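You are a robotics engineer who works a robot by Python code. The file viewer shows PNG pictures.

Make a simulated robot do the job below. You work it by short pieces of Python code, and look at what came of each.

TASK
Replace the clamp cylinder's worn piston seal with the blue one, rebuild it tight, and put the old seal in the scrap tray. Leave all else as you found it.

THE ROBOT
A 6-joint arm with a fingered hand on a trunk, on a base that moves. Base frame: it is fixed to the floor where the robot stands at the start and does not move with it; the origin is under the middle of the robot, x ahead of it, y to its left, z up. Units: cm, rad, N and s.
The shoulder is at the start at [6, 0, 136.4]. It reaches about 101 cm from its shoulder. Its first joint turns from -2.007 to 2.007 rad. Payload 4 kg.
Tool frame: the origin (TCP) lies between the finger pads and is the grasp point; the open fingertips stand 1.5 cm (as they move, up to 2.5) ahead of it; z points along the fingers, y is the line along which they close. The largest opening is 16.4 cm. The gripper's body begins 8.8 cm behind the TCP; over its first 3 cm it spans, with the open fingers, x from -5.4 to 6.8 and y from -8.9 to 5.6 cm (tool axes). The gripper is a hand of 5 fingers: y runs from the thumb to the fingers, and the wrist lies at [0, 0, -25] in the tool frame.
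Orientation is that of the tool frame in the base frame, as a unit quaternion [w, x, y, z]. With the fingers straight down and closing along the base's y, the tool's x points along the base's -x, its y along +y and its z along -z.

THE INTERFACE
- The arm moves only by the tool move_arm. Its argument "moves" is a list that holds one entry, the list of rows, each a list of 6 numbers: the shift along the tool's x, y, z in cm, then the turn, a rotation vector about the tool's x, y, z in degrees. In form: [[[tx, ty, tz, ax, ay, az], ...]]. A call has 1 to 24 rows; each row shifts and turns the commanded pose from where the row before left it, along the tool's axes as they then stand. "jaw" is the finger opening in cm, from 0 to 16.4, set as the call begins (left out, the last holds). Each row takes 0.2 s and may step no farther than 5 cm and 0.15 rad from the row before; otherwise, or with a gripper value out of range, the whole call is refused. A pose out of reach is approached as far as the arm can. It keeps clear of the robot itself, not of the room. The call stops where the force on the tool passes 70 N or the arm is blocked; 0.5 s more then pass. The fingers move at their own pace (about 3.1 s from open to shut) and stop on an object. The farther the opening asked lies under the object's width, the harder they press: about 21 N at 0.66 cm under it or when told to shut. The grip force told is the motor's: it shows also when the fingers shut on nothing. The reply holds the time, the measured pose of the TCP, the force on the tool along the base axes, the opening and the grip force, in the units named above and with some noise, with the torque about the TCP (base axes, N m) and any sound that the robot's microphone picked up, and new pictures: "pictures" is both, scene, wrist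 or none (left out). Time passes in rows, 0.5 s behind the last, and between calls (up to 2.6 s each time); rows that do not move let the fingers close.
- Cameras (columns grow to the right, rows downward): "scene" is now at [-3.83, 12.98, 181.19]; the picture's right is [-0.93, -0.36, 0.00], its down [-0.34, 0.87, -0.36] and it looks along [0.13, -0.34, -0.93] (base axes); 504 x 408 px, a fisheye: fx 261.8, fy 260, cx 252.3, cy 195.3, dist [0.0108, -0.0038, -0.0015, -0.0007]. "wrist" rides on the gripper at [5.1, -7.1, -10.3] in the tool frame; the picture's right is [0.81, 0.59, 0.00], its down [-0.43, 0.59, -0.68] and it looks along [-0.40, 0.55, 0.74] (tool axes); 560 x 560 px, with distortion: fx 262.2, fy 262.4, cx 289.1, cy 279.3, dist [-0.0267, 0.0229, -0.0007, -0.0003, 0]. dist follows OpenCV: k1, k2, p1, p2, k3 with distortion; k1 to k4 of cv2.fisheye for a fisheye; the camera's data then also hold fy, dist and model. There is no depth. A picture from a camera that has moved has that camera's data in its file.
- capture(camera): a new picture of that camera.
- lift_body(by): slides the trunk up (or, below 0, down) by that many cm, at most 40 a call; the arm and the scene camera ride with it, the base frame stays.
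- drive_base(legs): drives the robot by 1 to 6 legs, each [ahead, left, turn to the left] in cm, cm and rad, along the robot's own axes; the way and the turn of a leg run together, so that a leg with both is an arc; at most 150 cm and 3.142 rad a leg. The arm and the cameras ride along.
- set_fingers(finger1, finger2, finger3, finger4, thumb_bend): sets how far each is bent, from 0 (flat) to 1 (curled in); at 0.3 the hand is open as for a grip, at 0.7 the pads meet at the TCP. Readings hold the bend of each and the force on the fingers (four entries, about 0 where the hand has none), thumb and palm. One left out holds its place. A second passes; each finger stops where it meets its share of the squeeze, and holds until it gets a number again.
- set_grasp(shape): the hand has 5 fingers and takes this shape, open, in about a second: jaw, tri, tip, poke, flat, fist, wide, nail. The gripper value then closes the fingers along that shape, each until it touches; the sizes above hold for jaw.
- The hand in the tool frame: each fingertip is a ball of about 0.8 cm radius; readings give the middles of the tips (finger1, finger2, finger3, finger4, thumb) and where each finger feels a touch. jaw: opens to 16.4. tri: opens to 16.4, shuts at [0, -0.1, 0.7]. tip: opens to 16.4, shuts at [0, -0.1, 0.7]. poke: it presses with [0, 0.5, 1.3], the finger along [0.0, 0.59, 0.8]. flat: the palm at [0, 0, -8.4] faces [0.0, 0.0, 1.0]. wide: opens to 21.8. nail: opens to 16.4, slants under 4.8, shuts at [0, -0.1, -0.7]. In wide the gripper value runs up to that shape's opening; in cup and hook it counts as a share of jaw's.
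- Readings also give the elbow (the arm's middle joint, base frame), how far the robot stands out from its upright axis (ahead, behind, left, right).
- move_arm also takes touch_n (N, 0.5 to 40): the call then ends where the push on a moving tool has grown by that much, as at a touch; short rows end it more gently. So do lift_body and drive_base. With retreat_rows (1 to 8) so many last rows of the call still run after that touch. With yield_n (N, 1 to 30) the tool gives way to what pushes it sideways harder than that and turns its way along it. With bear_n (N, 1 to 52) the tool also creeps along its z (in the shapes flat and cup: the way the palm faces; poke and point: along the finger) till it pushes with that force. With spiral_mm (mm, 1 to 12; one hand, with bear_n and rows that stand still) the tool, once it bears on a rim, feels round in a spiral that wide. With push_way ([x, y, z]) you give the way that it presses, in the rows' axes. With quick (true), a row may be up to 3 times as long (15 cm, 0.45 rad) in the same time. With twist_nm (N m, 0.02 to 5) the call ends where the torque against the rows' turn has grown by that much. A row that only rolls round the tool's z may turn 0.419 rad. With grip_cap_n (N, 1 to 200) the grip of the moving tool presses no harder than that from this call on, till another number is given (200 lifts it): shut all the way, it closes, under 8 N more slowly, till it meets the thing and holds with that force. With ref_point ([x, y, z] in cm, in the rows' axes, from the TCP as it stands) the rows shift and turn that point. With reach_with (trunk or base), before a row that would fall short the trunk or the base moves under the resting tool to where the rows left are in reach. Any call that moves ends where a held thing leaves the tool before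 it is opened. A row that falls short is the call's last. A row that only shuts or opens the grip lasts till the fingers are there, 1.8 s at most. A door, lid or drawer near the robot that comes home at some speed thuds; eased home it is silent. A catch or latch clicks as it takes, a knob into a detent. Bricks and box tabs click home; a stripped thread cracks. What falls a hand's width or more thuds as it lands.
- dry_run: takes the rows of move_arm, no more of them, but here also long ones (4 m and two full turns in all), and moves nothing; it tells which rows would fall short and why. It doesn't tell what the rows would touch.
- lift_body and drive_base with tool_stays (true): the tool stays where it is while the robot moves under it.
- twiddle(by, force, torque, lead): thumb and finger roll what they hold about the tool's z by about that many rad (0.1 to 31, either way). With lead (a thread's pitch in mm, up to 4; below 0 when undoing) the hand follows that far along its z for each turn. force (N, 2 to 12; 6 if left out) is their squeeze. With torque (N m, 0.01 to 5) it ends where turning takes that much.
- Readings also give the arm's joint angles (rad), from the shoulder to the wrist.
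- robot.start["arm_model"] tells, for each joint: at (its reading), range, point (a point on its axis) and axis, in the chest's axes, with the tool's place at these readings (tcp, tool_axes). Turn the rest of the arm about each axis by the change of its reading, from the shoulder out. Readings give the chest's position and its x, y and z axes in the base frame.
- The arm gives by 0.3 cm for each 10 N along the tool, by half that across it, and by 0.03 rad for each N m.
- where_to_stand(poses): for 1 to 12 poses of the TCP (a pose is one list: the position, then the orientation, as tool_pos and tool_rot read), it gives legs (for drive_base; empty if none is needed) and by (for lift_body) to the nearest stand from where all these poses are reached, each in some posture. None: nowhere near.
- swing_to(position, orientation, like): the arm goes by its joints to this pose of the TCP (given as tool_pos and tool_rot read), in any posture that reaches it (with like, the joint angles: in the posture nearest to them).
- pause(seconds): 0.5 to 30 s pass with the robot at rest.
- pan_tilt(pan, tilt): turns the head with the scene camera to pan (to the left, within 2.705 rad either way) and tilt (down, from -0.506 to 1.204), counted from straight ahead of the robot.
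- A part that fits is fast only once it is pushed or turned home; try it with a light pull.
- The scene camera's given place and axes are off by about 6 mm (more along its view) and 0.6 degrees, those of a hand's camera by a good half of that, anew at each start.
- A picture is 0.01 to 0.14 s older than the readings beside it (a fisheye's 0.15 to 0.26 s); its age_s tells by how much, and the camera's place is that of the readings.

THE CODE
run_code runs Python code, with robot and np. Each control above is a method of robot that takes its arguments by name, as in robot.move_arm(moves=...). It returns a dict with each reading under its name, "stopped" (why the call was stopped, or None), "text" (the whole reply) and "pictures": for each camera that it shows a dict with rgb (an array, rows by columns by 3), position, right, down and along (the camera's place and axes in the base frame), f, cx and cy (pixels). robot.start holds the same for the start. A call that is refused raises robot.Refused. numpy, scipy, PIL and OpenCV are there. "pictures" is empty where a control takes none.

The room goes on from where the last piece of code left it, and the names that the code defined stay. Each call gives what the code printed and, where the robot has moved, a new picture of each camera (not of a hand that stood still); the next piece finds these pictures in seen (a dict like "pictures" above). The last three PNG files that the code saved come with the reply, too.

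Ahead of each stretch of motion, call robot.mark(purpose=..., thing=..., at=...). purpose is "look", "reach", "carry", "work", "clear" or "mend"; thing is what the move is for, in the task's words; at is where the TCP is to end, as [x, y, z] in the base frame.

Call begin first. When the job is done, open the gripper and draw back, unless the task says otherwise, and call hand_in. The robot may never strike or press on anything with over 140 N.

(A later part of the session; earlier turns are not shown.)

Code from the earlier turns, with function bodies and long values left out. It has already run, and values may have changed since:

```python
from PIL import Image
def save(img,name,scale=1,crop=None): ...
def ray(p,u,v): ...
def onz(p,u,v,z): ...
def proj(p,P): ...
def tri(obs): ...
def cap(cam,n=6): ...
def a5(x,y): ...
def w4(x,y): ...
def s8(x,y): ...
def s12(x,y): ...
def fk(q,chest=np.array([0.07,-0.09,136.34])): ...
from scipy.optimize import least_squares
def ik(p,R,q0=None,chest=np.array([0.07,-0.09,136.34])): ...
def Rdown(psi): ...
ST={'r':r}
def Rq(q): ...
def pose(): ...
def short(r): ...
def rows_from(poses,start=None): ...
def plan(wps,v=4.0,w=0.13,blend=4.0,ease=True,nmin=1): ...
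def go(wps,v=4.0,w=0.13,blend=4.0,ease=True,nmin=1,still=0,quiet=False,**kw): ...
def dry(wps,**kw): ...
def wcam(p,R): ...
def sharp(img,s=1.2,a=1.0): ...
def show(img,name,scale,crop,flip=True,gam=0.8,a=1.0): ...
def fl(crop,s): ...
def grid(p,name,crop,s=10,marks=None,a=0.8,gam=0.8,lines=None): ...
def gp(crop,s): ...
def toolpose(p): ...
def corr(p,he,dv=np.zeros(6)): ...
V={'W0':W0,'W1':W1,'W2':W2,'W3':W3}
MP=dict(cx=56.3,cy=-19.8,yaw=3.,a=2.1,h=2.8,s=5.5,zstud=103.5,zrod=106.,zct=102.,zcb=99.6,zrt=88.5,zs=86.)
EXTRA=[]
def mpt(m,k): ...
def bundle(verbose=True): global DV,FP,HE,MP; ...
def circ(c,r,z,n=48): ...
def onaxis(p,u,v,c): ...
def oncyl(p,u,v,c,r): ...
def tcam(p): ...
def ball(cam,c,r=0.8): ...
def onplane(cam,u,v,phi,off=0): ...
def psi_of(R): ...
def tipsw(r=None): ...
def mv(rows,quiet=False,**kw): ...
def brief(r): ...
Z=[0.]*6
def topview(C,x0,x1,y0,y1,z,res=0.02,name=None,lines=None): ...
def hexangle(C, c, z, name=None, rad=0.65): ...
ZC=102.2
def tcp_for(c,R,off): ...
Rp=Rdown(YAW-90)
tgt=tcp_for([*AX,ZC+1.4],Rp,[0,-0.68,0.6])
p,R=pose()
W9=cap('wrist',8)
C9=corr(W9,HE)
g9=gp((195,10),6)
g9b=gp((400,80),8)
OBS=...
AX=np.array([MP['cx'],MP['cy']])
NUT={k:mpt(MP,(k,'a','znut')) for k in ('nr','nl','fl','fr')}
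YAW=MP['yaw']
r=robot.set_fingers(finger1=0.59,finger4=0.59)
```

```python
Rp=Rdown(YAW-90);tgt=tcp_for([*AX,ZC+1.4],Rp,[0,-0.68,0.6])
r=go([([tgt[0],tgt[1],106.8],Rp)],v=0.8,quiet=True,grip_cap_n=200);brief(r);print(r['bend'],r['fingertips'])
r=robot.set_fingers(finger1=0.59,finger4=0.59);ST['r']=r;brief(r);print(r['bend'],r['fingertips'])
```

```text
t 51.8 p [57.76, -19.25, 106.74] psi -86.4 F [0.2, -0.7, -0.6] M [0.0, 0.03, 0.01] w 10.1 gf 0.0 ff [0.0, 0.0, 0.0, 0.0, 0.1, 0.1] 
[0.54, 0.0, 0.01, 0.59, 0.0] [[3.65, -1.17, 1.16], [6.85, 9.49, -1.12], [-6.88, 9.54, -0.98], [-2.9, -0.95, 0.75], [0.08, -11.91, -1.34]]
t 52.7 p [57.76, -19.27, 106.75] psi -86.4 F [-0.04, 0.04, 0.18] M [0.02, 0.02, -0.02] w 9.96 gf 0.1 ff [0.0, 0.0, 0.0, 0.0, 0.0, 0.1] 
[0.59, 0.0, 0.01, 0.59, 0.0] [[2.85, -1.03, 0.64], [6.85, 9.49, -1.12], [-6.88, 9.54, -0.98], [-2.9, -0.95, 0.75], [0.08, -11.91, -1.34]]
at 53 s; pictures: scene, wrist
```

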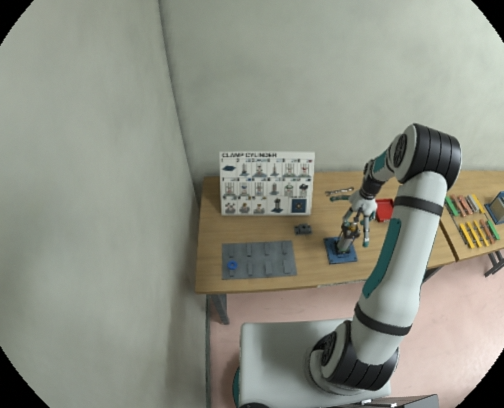

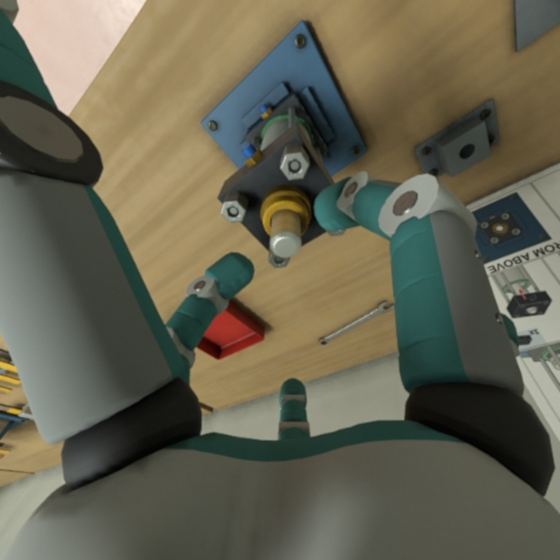

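```python
def fing(show=True,**kw):
    r=robot.set_fingers(**kw);ST['r']=r
    if show: brief(r);print('  bend',r['bend'],'tips',r['fingertips'],r.get('touch',''))
    return r
def wait(s=0.5,show=True):
    r=robot.pause(seconds=s);ST['r']=r
    if show: brief(r);print('  bend',r['bend'],'tips',r['fingertips'],r.get('touch',''))
    return r
tgt=tcp_for([*AX,ZC+1.42],Rp,[0,-0.72,0.6])
r=go([([tgt[0],tgt[1],105.8],Rp),(tgt,Rp)],v=0.6,quiet=True,blend=0.5);brief(r)
r=fing(finger1=0.66,finger4=0.66)
print(tipsw().round(2))
Wa=cap('wrist',6);grid(Wa,'a.png',(200,170,380,330),7)
```

```text
t 54.2 p [57.71, -19.24, 104.21] psi -86.3 F [0.7, 1.1, 0.5] M [-0.02, -0.01, 0.03] w 9.96 gf 0.0 ff [0.1, 0.0, 0.0, 0.0, 0.0, 0.0] 
t 55.5 p [57.68, -19.21, 104.23] psi -86.3 F [-0.13, 0.09, 0.53] M [0.01, 0.02, 0.0] w 10.2 gf 5.0 ff [5.0, 0.0, 0.1, 4.5, 0.1, 0.0] 
  bend [0.64, 0.0, 0.01, 0.64, 0.0] tips [[1.82, -0.51, 0.79], [6.85, 9.49, -1.12], [-6.88, 9.54, -0.98], [-1.91, -0.47, 0.78], [0.08, -11.91, -1.34]] [[1.32, -0.76, 1.04], None, None, [-1.32, -0.66, 0.9], None]
[[ 57.06 -17.43 103.44]
 [ 66.7  -11.76 105.38]
 [ 67.64 -25.46 105.24]
 [ 57.34 -21.15 103.45]
 [ 45.79 -19.9  105.54]]
at 55 s; pictures: scene, wrist, a.png
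```

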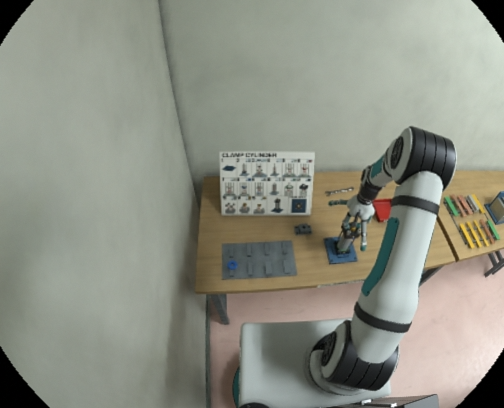

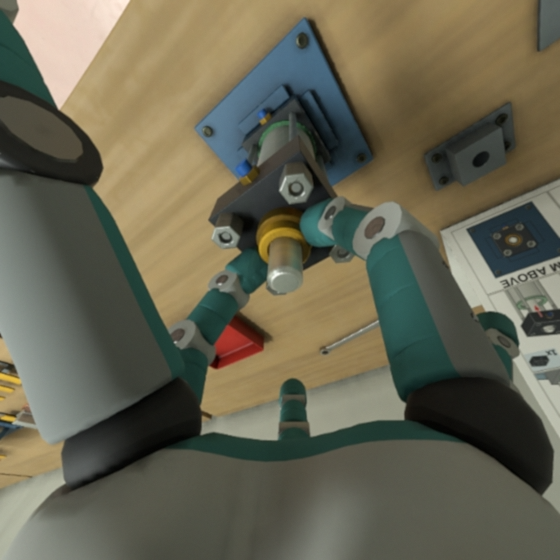

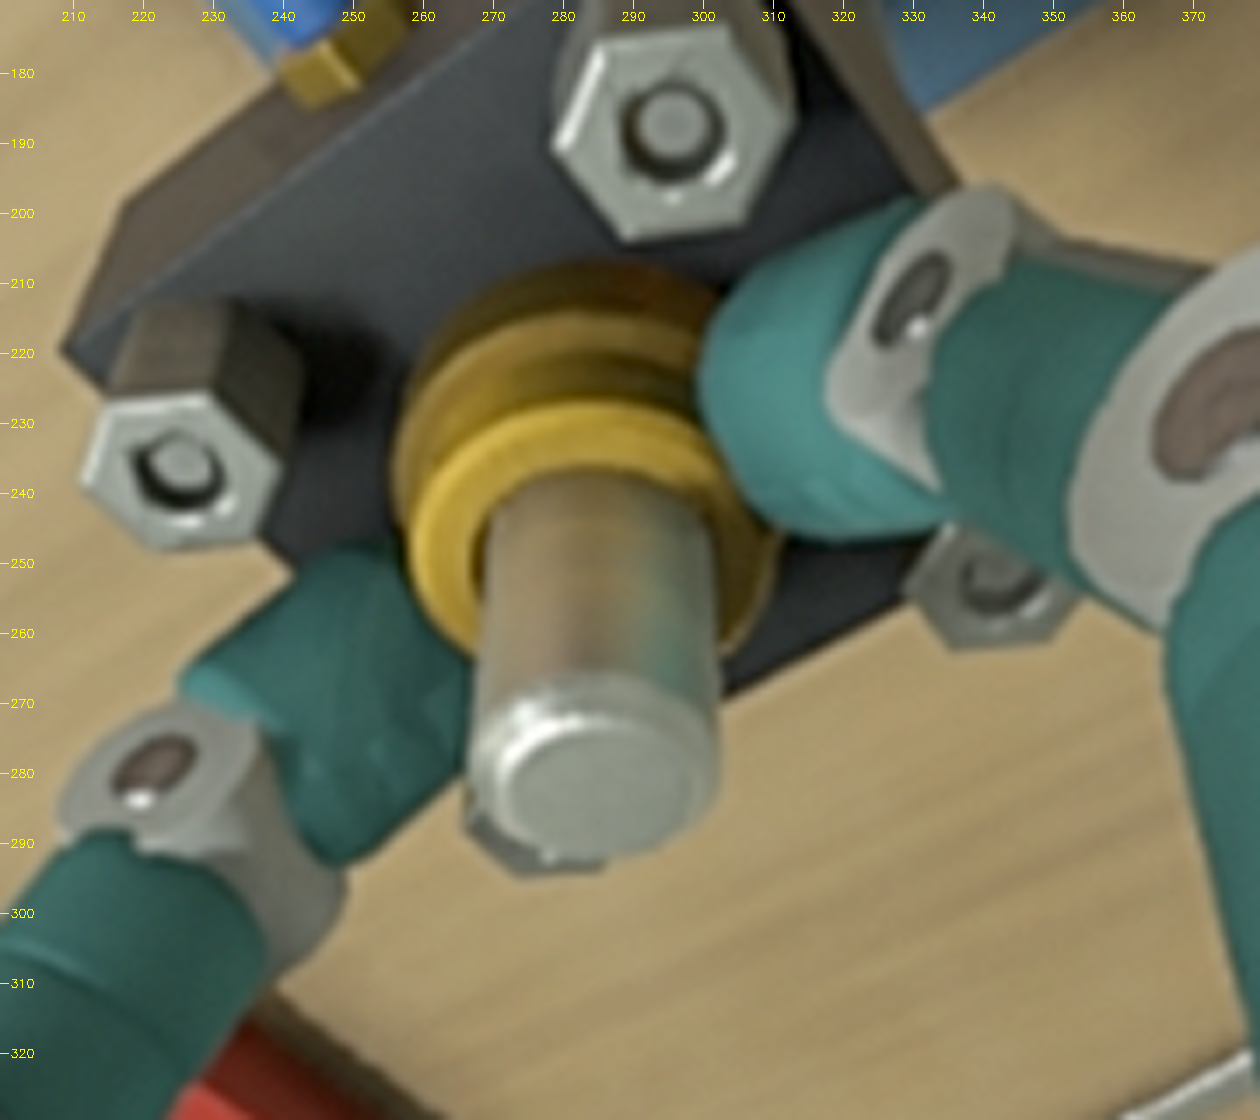

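```python
robot.mark(purpose="carry",thing="rod wiper",at=[58.6,13.4,87.3])
r=mv([[0,0,-0.25,0,0,0]]*4,touch_n=12);print(r['fingertips'],r.get('touch'))
Wa=cap('wrist',6);grid(Wa,'a.png',(200,170,380,330),7)
```

```text
t 56.6 p [57.76, -19.26, 105.15] psi -86.3 F [1.1, 0.1, -1.9] M [-0.02, -0.02, -0.03] w 10.17 gf 8.0 ff [7.9, 0.1, 0.0, 7.6, 0.0, 0.0] 
[[1.79, -0.56, 0.81], [6.85, 9.49, -1.12], [-6.88, 9.54, -0.98], [-1.72, -0.74, 0.76], [0.08, -11.91, -1.34]] [[1.24, -0.72, 0.86], None, None, [-1.18, -0.8, 0.76], None]
at 57 s; pictures: scene, wrist, a.png
```

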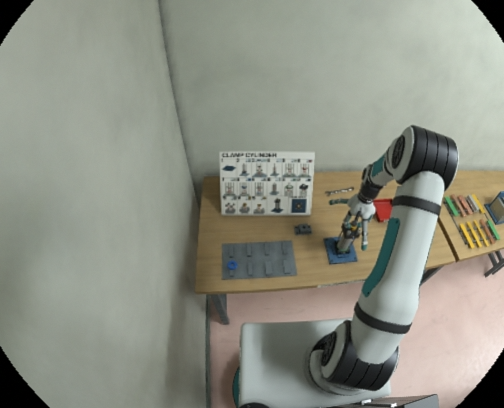

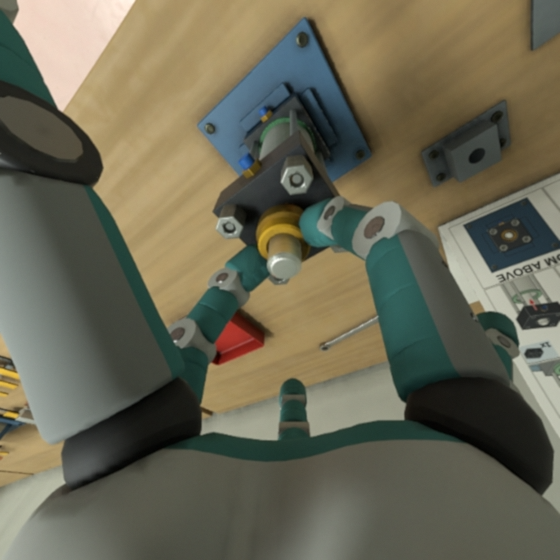

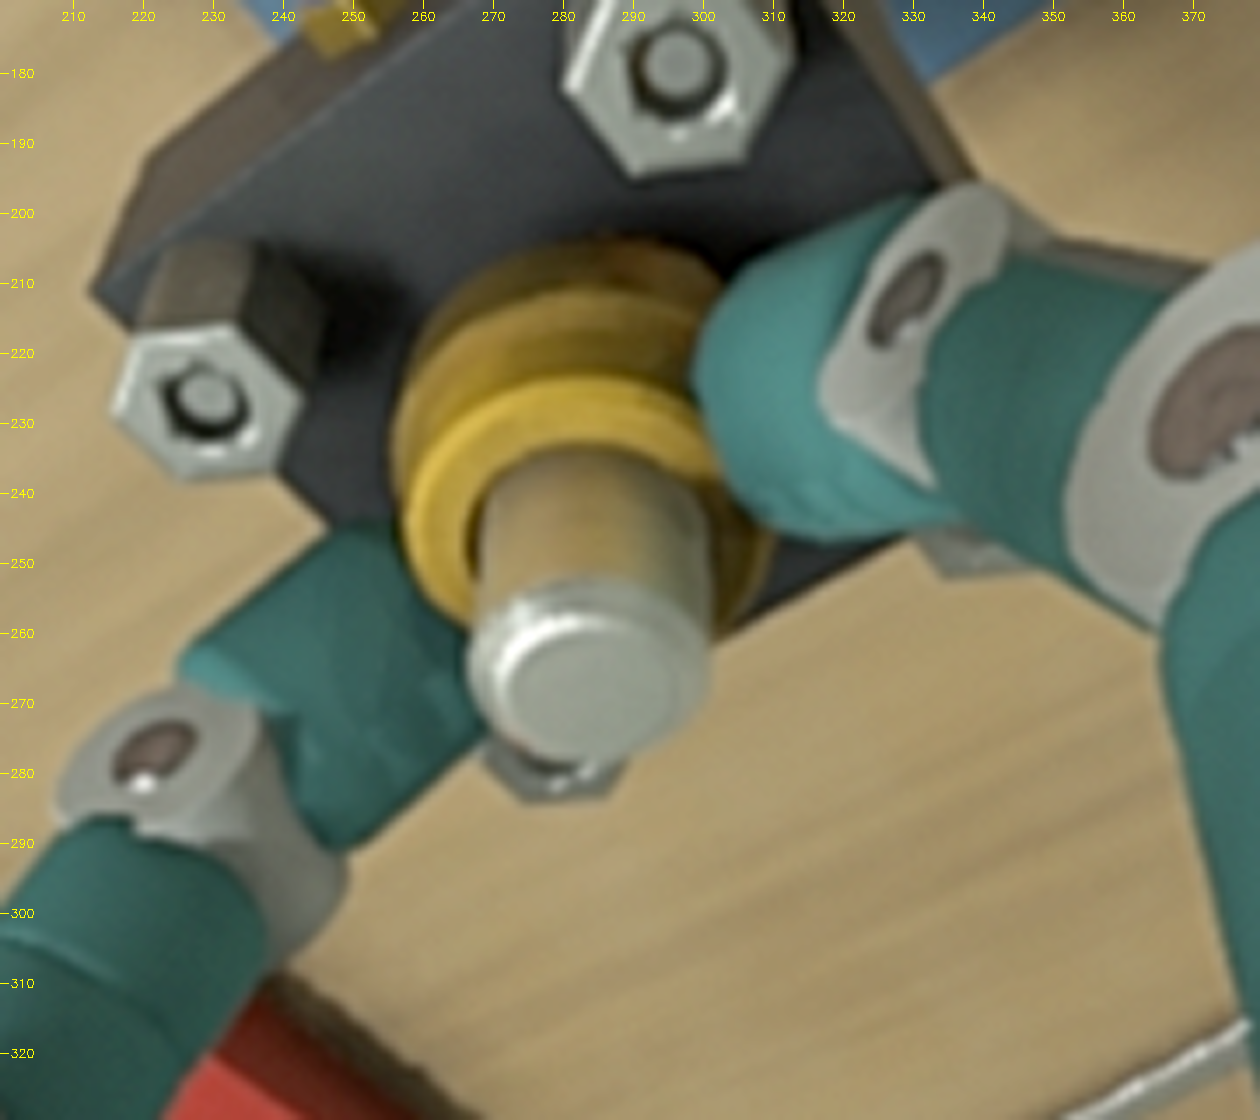

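```python
r=mv([[0,0,-0.4,0,0,0]]*6,touch_n=12);print(r['fingertips'],r.get('touch'))
Wa=cap('wrist',6);grid(Wa,'a.png',(200,150,380,310),7)
```

```text
t 58.2 p [57.56, -19.47, 107.6] psi -86.3 F [0.5, 0.8, -0.4] M [-0.01, -0.03, 0.02] w 10.1 gf 8.0 ff [7.9, 0.0, 0.0, 7.8, 0.0, 0.0] 
[[1.79, -0.56, 0.81], [6.85, 9.49, -1.12], [-6.88, 9.54, -0.98], [-1.72, -0.74, 0.76], [0.08, -11.91, -1.34]] [[1.22, -0.79, 0.81], None, None, [-1.2, -0.79, 0.84], None]
at 58 s; pictures: scene, wrist, a.png
```

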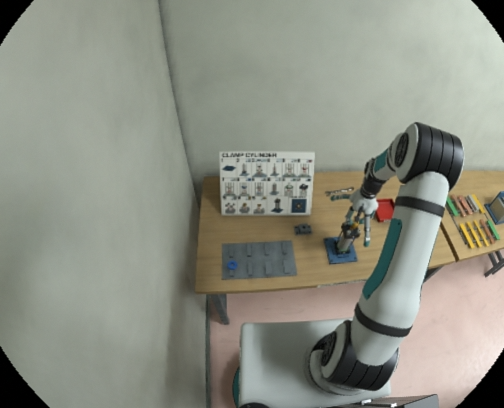

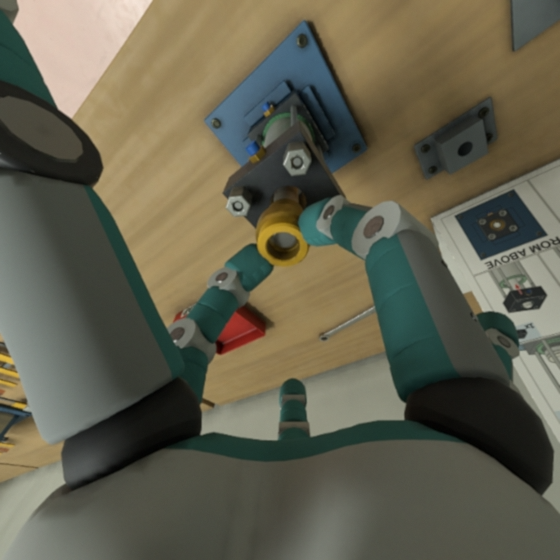

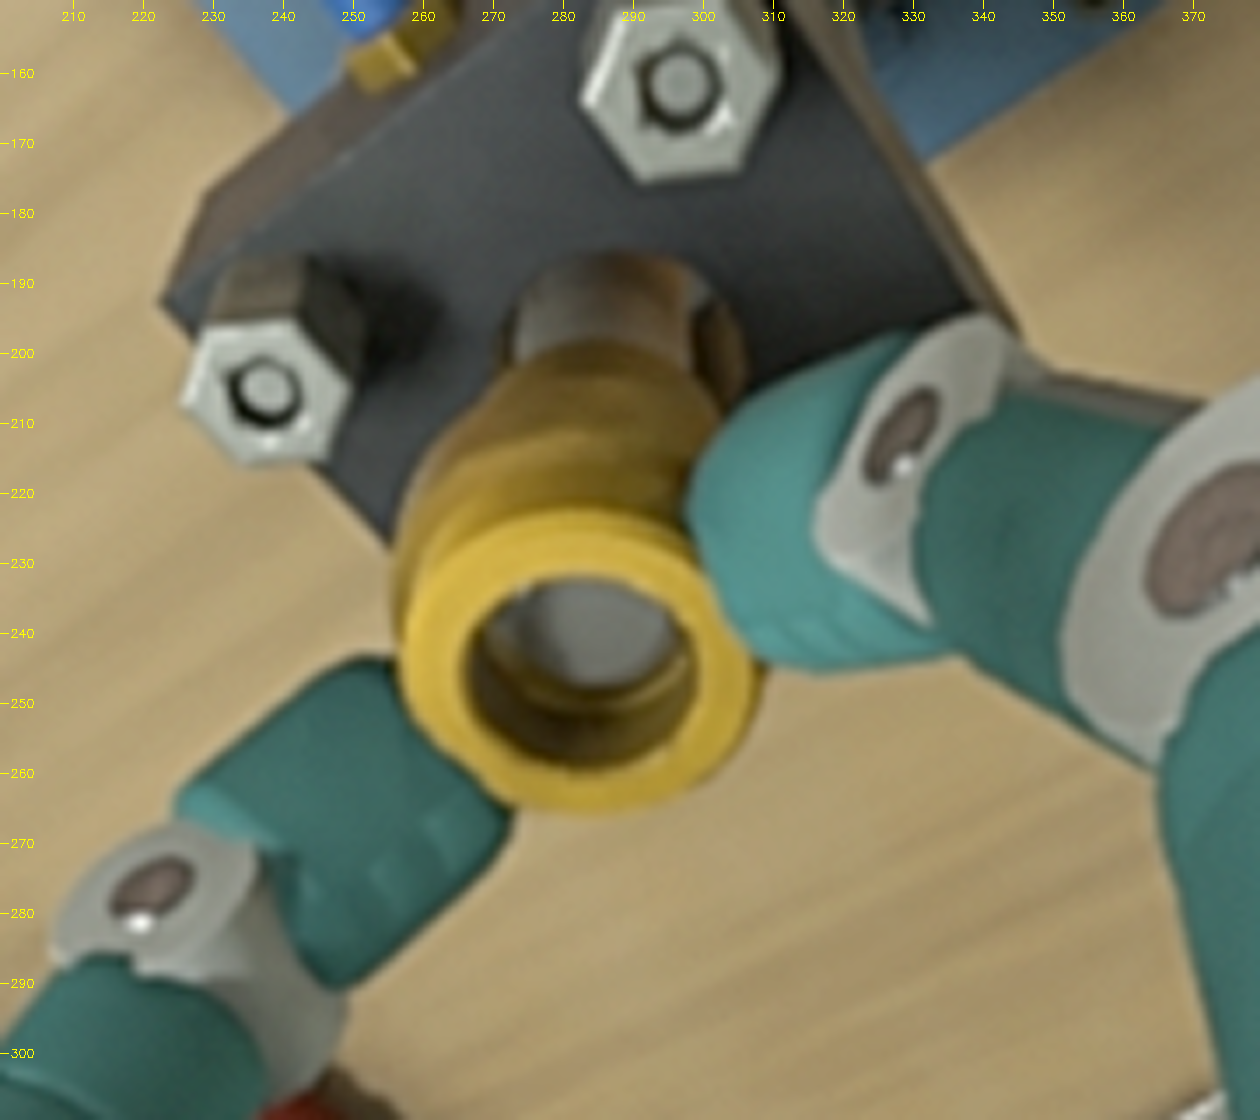

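```python
def fitcircle(cam,pts,r=None,z=None,z0=0.0):
    # horizontal (in cam's frame z) circle through pixel points; give r or z
    def f(x):
        zz=x[2] if z is None else z; rr=r if r is not None else x[2]
        P=np.array([onz(cam,u,v,zz)[:2] for u,v in pts]);return np.linalg.norm(P-x[:2],axis=1)-rr
    zz=z0 if z is None else z;c0=np.mean([onz(cam,u,v,zz)[:2] for u,v in pts],0)
    s=least_squares(f,np.r_[c0,z0 if z is None else 1.0]);return s.x.round(3),np.abs(s.fun).max().round(3)
TC=tcam(Wa);g=gp((200,150),7)
print('wiper top outer',fitcircle(TC,[g(*q) for q in [(403,660),(450,555),(575,510),(680,545),(757,690),(700,780),(590,812),(470,770)]],r=1.3))
print('inner',fitcircle(TC,[g(*q) for q in [(463,670),(575,575),(698,672),(585,770)]],z=0.25))
N2=np.array([48.95,12.55]);ZR=86.22
OFFB=np.array([0.0,-0.75,0.0])
tb=tcp_for([*N2,0],Rp,OFFB)
robot.mark(purpose="carry",thing="bush with wiper",at=[float(tb[0]),float(tb[1]),90.0])
p,R=pose()
r=go([([p[0],p[1],110.5],Rp)],v=0.8,quiet=True,ease=False,touch_n=12);brief(r)
r=go([([p[0],p[1],112.5],Rp),([53,-3,111],Rp),([tb[0],tb[1],100],Rp),([tb[0],tb[1],93],Rp)],v=3.5,blend=6,quiet=True);brief(r)
W10=cap('wrist',8);C10=corr(W10,HE);V['W10']=W10
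topview(C10,42,64,0,34,ZR,0.025,'a.png')
grid(C10,'b.png',(200,150,380,310),7)
```

```text
wiper top outer (array([-0.037, -0.902,  0.529]), np.float64(0.047))
inner (array([ 0.048, -1.031,  0.835]), np.float64(0.005))
t 59.8 p [57.6, -19.33, 110.6] psi -86.3 F [0.2, -0.7, -0.2] M [0.0, 0.01, 0.04] w 10.09 gf 7.5 ff [7.8, 0.0, 0.0, 7.7, 0.0, 0.0] 
t 63.6 p [49.64, 12.44, 92.79] psi -86.3 F [0.4, 0.2, -0.7] M [-0.02, 0.01, 0.01] w 10.06 gf 7.7 ff [7.3, 0.0, 0.0, 7.2, 0.1, 0.0]
at 64 s; pictures: scene, wrist, a.png, b.png
```

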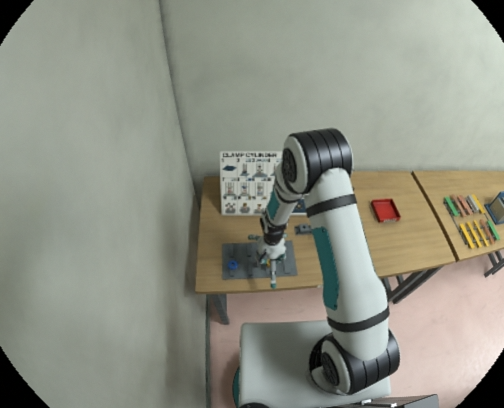

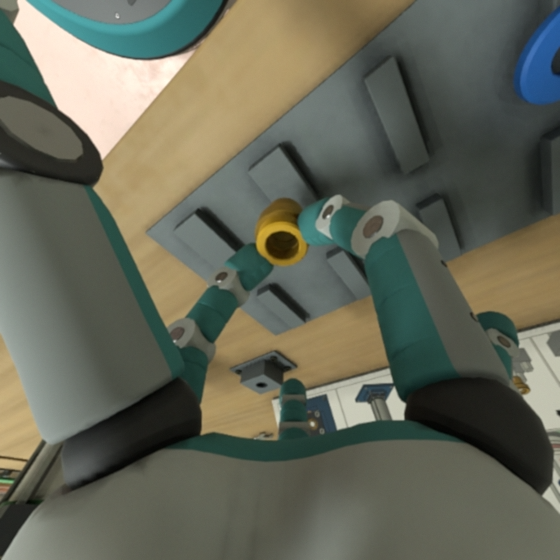

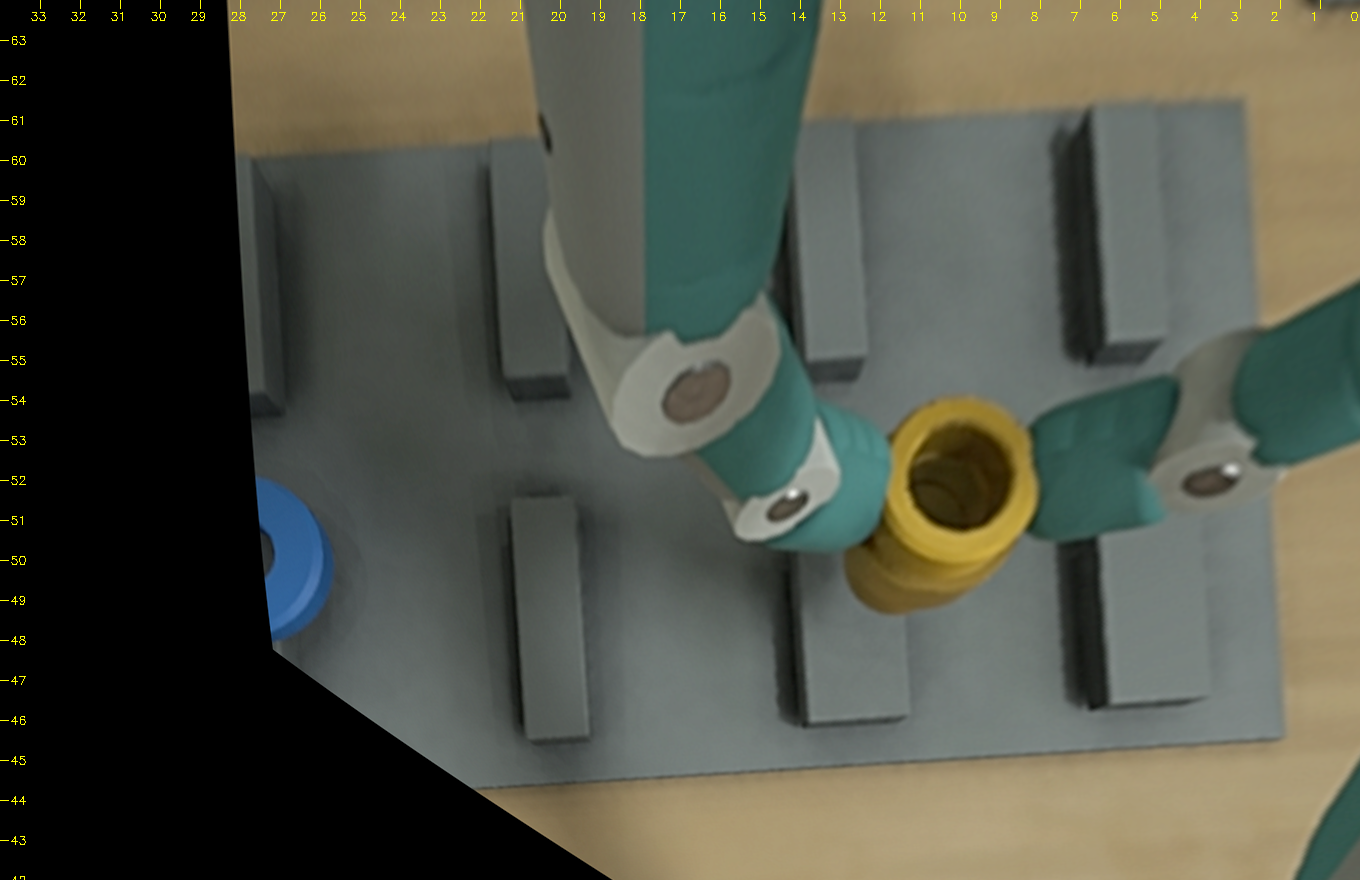

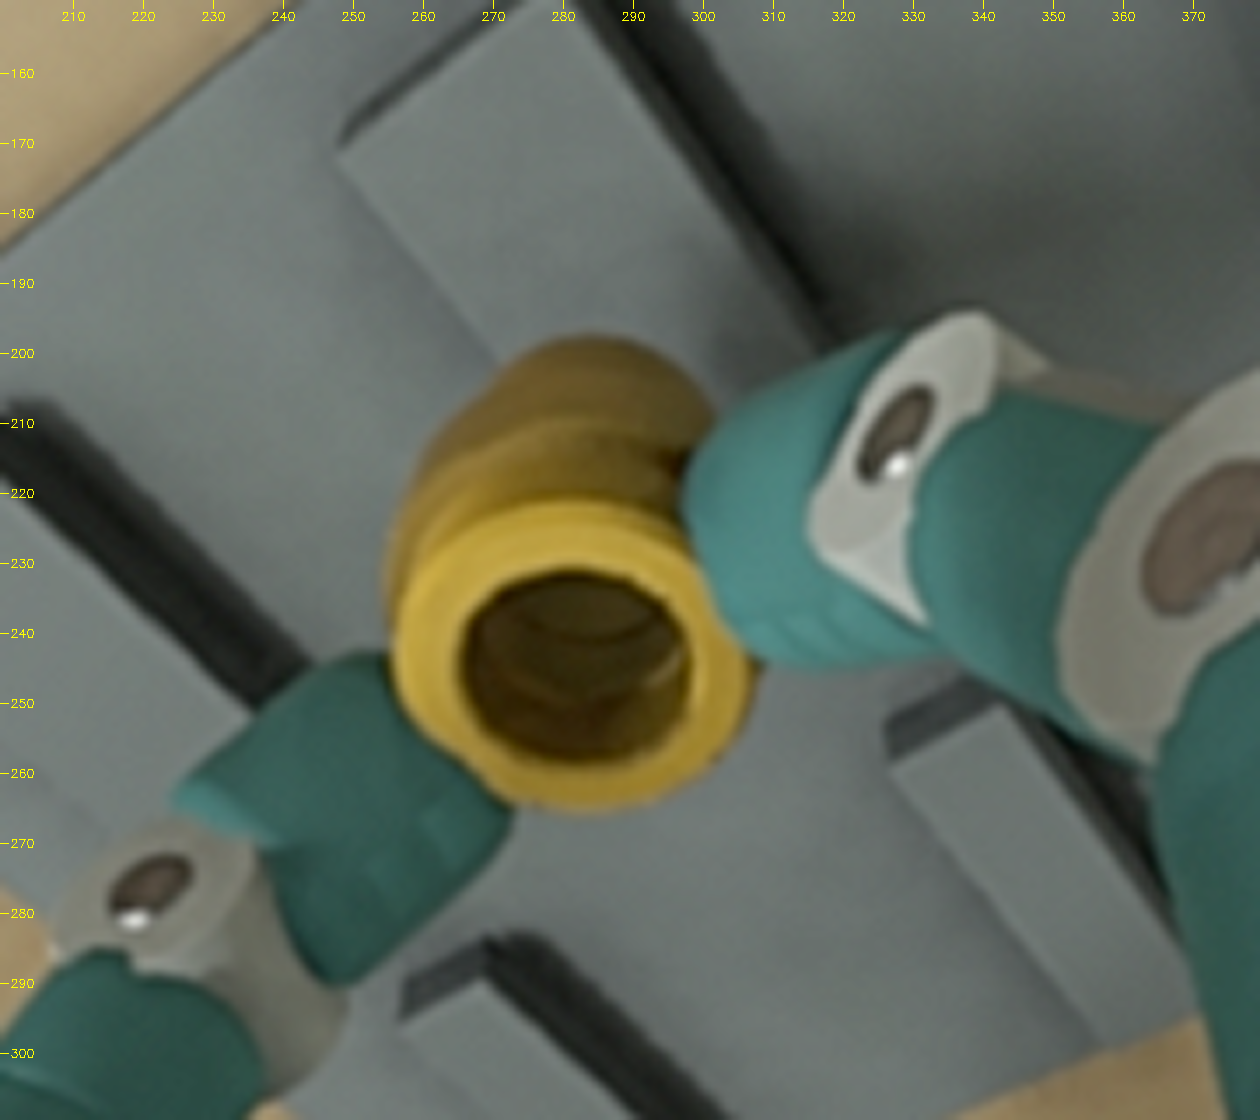

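```python
OFFB=np.array([-0.05,-0.92,0]);N2=np.array([48.9,12.75]);tb=tcp_for([*N2,0],Rp,OFFB)
r=go([([tb[0],tb[1],91.3],Rp),([tb[0],tb[1],89.0],Rp)],v=0.25,quiet=True,ease=False,blend=0.3,touch_n=2.0);brief(r);print(r['fingertips'],r.get('touch'))
Wa=cap('wrist',6);grid(Wa,'a.png',(200,150,380,310),7)
```

```text
t 66.8 p [49.93, 13.02, 90.21] psi -86.4 F [-0.3, -0.1, 1.0] M [0.01, 0.02, 0.01] w 10.08 gf 7.8 ff [8.0, 0.0, 0.0, 7.6, 0.0, 0.0] STOP stopped in row 14: the force on the tool changed by as much as was asked; the commanded pose now lies on the r
[[1.87, -0.71, 0.81], [6.85, 9.49, -1.12], [-6.88, 9.54, -0.98], [-1.72, -0.74, 0.76], [0.08, -11.91, -1.34]] [[1.22, -0.79, 0.96], None, None, [-1.23, -0.84, 0.83], None]
at 67 s; pictures: scene, wrist, a.png
```

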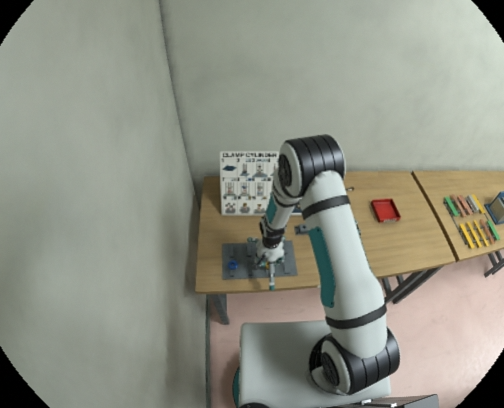

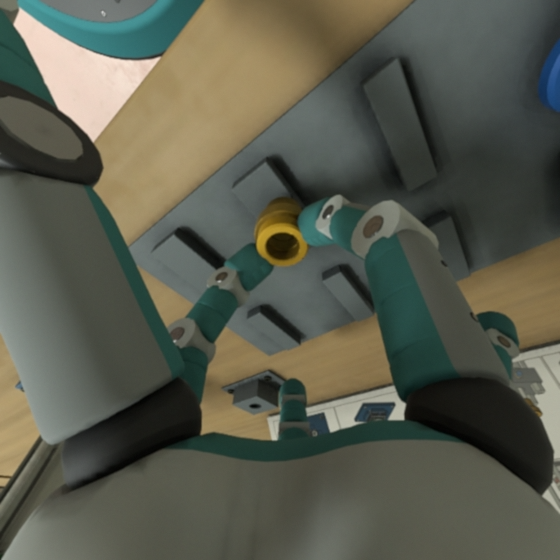

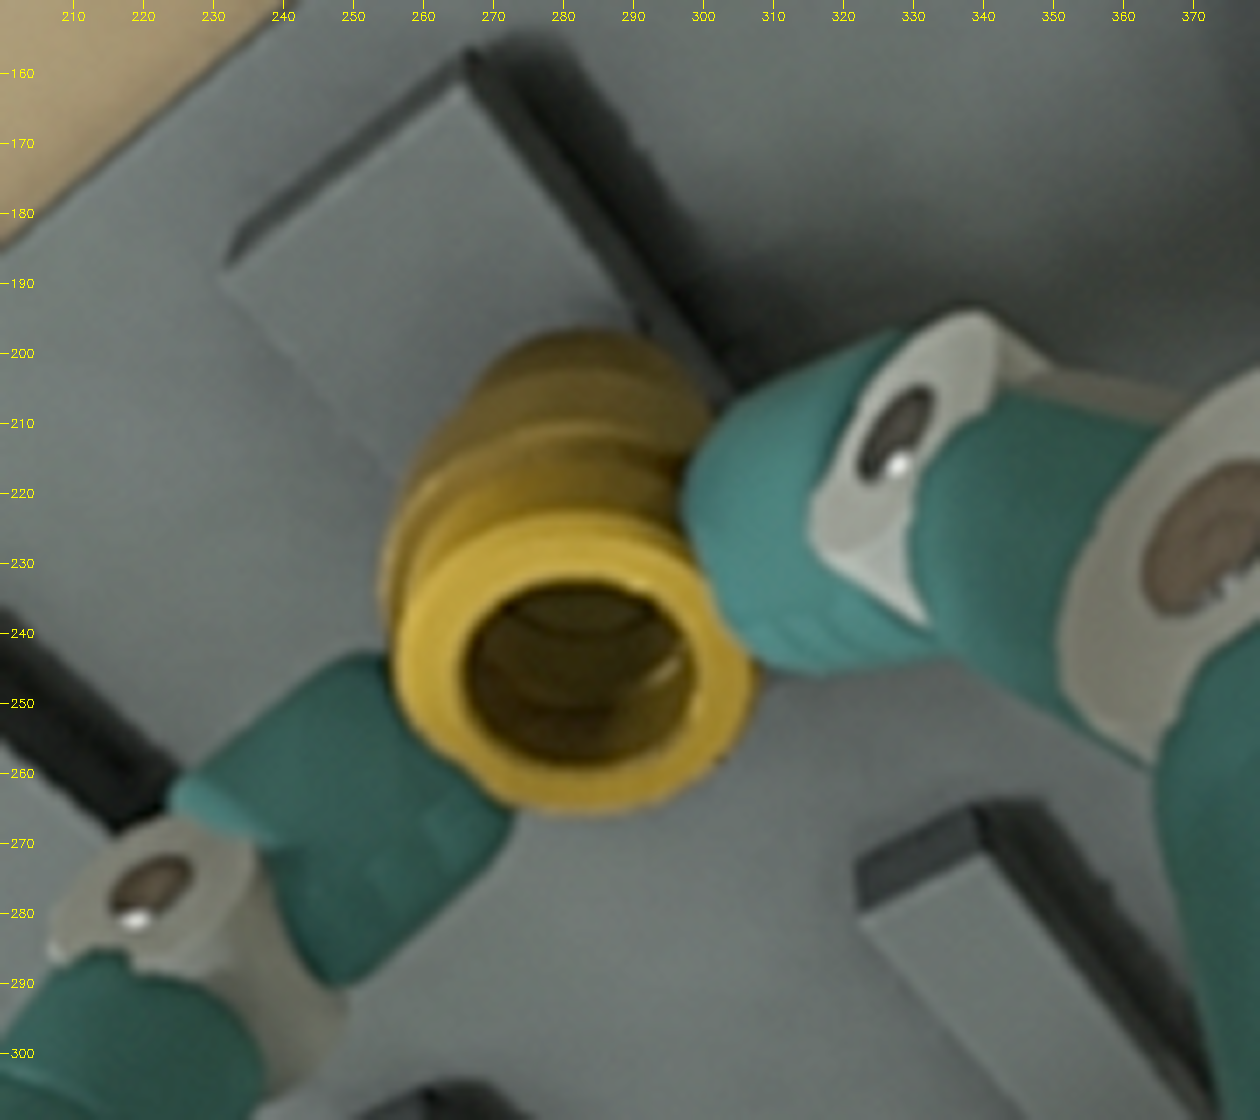

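```python
robot.mark(purpose="clear",thing="bush with wiper",at=[50,12.5,95])
PB=pose()
r=fing(finger1=0.59,finger4=0.59)
Wb=cap('wrist',8);Cb=corr(Wb,HE);grid(Cb,'a.png',(200,150,380,310),7)
p,R=pose()
r=go([([p[0],p[1],95],Rp)],v=2.0,quiet=True);brief(r)
```

```text
t 67.7 p [49.91, 13.01, 90.18] psi -86.4 F [0.18, 0.14, 0.41] M [0.0, 0.0, -0.02] w 9.99 gf 0.2 ff [0.2, 0.1, 0.1, 0.0, 0.1, 0.0] 
  bend [0.6, 0.0, 0.01, 0.6, 0.0] tips [[2.86, -0.83, 0.68], [6.85, 9.49, -1.12], [-6.88, 9.54, -0.98], [-2.72, -0.9, 0.63], [0.08, -11.91, -1.34]] 
t 68.8 p [49.93, 12.89, 94.97] psi -86.4 F [-0.3, -0.3, 0.5] M [0.02, 0.0, 0.0] w 9.98 gf 0.1 ff [0.0, 0.0, 0.0, 0.1, 0.0, 0.0]
at 69 s; pictures: scene, wrist, a.png
```

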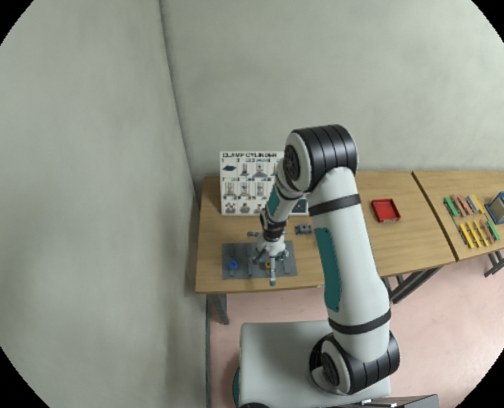

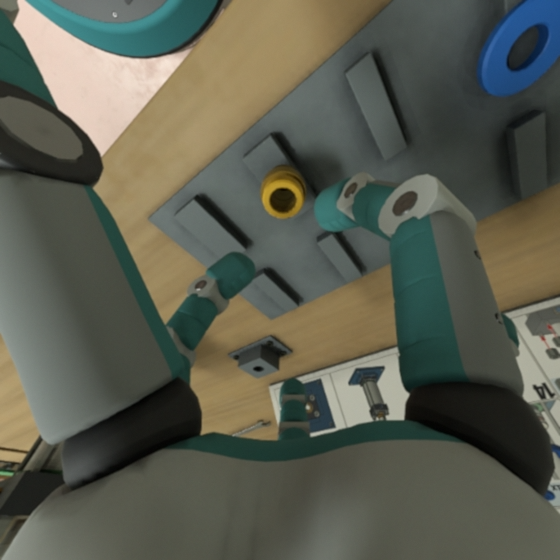

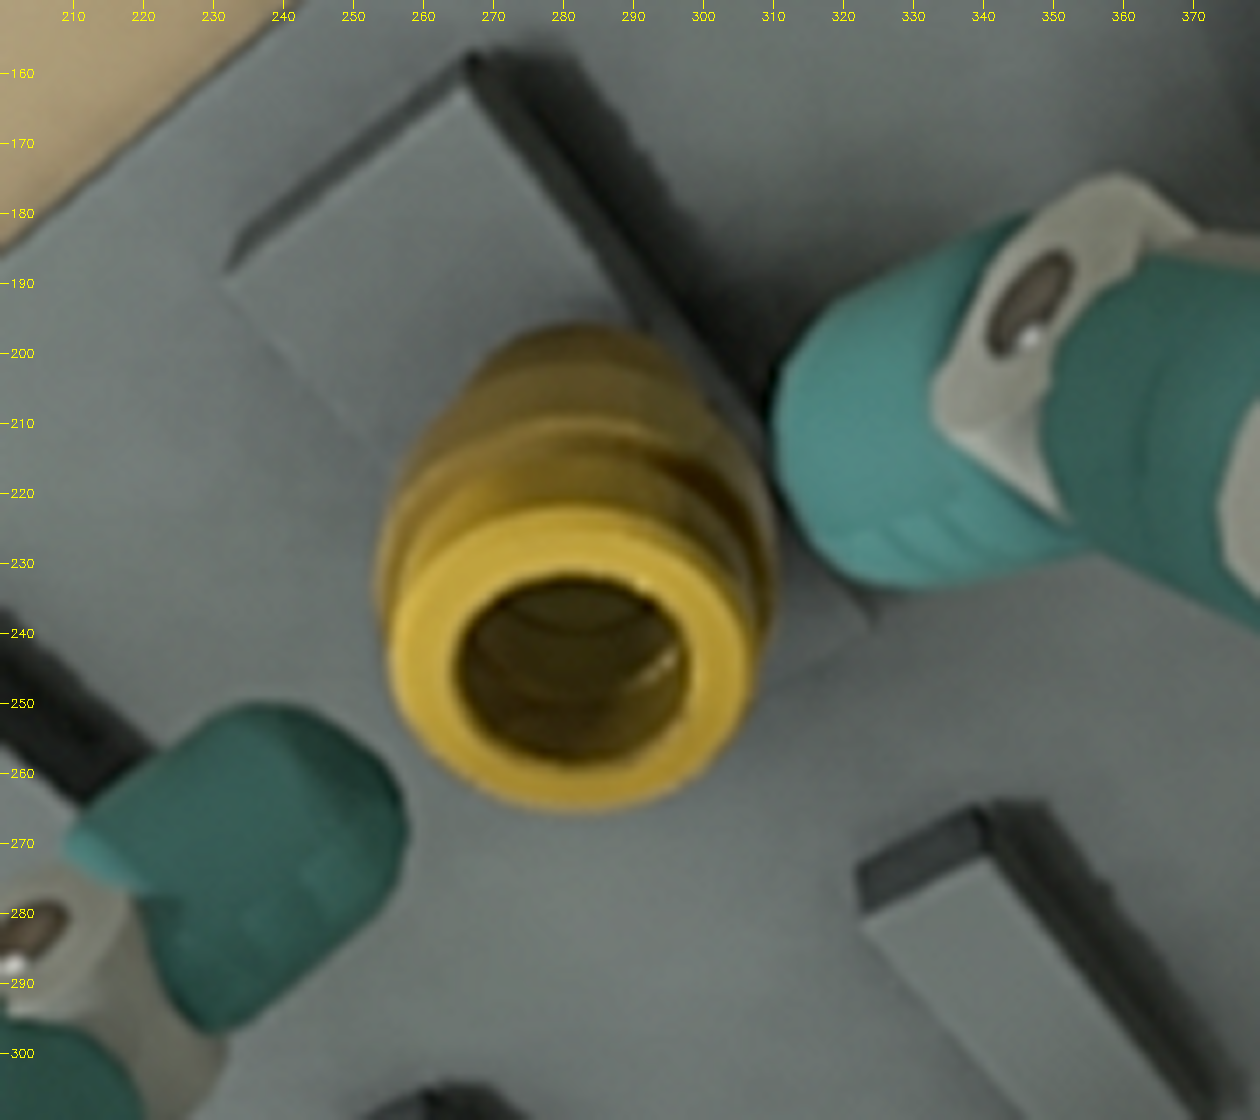

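```python
W11=cap('wrist',8);C11=corr(W11,HE);V['W11']=W11
n=NUT['fr'];print(n)
robot.mark(purpose="reach",thing="far-right tie rod nut",at=[float(n[0]),float(n[1]),103.8])
r=go([([52,8,110],Rdown(-88)),([n[0],n[1],113],Rdown(-92)),([n[0],n[1],106.5],Rdown(-92))],v=3.0,blend=5,quiet=True,jaw=2.4);brief(r);print(r['bend'],r['fingertips'])
Wa=cap('wrist',8);Ca=corr(Wa,HE);grid(Ca,'a.png',(200,170,380,330),7,marks=proj(Ca,list(NUT.values())+[[*AX,MP['zrod']]]))
```

```text
[ 59.23834083 -21.38922542 103.5461934 ]
t 73.4 p [59.21, -21.27, 106.7] psi -91.9 F [0.1, -0.2, 1.1] M [0.02, -0.02, 0.03] w 2.42 gf 0.1 ff [0.1, 0.0, 0.1, 0.0, 0.1, 0.0] 
[0.0, 0.64, 0.64, 0.0, 0.64] [[11.14, -3.63, -0.91], [1.18, 1.54, 0.67], [-1.21, 1.59, 0.56], [-11.13, -3.62, -0.83], [-0.04, -1.96, 0.72]]
at 73 s; pictures: scene, wrist, a.png
```

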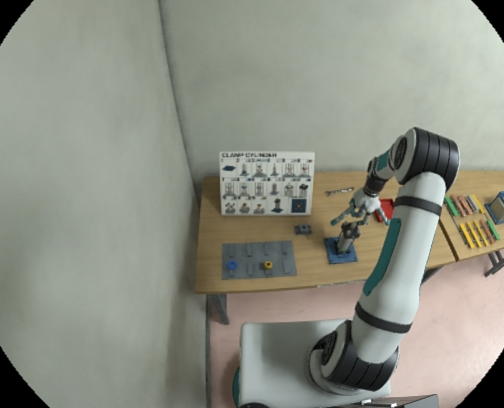

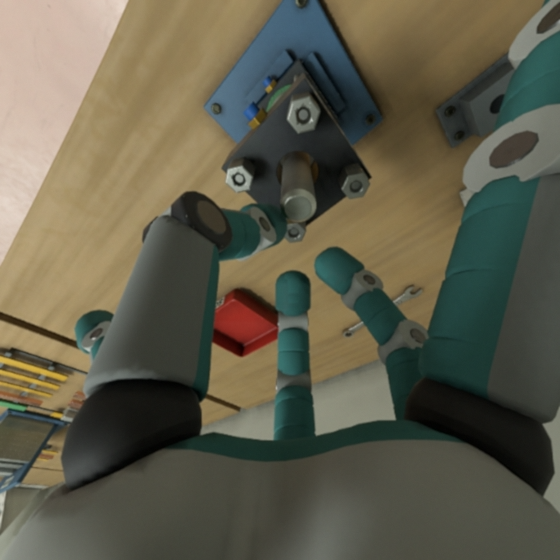

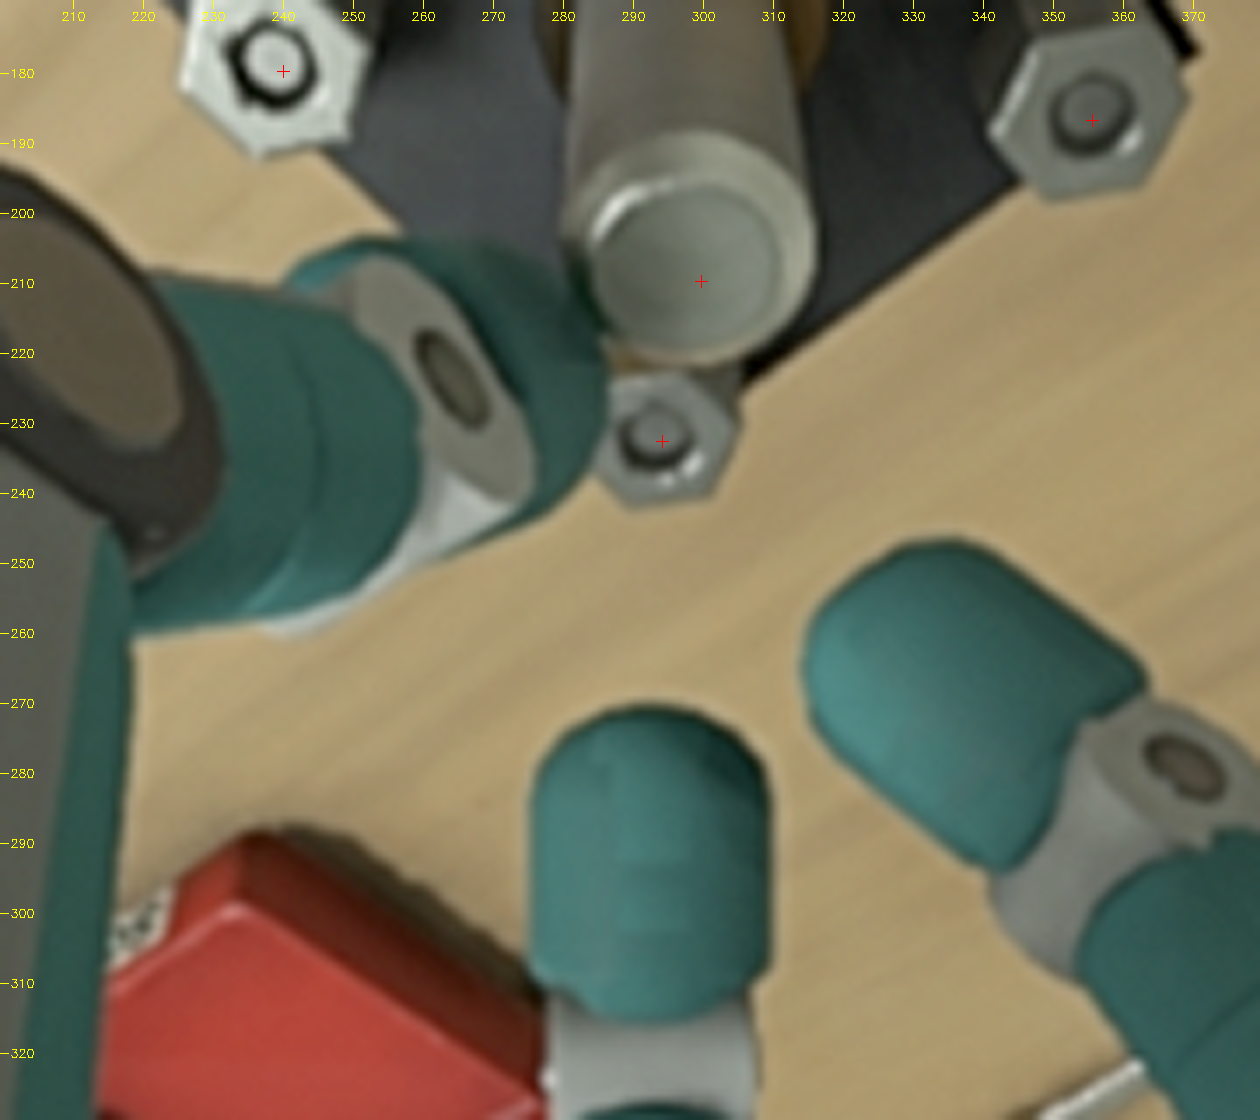

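```python
r=go([([n[0],n[1],105.3],Rdown(-92)),([n[0],n[1],103.85],Rdown(-92))],v=0.8,quiet=True,blend=0.3);brief(r)
robot.mark(purpose="work",thing="far-right tie rod nut",at=[float(n[0]),float(n[1]),103.85])
r=mv([Z,Z,Z],jaw=0.0);print(r['fingertips'],r.get('touch'))
r=mv([[0,0,0,0,0,-20]]*3,twist_nm=0.4);print(r['fingertips'],r.get('touch'))
Wa=cap('wrist',8);Ca=corr(Wa,HE);grid(Ca,'a.png',(220,190,380,330),7)
Image.fromarray(np.hstack([hexangle(C,n,103.55) for C in (C9,Ca)])).save('b.png')
```

```text
t 74.7 p [59.08, -21.48, 103.7] psi -91.9 F [0.0, -0.9, 1.4] M [0.02, 0.03, 0.03] w 2.46 gf 0.1 ff [0.1, 0.0, 0.1, 0.0, 0.0, 0.1] 
t 76.8 p [59.18, -21.59, 103.63] psi -91.9 F [-0.52, -1.05, 3.15] M [0.07, -0.04, -0.03] w 0.02 gf 21.5 ff [0.0, 0.0, 0.0, 0.1, 0.0, 0.0] STOP stopped in row 3: the held thing left the tool; the commanded pose is now the measured one
[[11.2, -3.64, -0.95], [0.38, 0.47, 1.0], [-0.52, 0.3, 1.03], [-11.23, -3.58, -1.02], [0.0, -0.52, 0.56]] None
t 78.0 p [59.23, -21.57, 103.61] psi -31.9 F [1.3, -1.2, 0.7] M [0.01, -0.02, 0.0] w 0.02 gf 21.0 ff [0.0, 1.6, 0.1, 0.0, 0.0, 0.0] 
[[9.06, -2.83, 0.41], [0.26, 0.46, 1.0], [-0.56, -0.66, 0.3], [-9.63, -3.15, 0.2], [0.0, 0.26, 0.14]] [None, [1.1, 1.78, -0.59], None, None, None]
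at 78 s; pictures: scene, wrist, a.png, b.png
```

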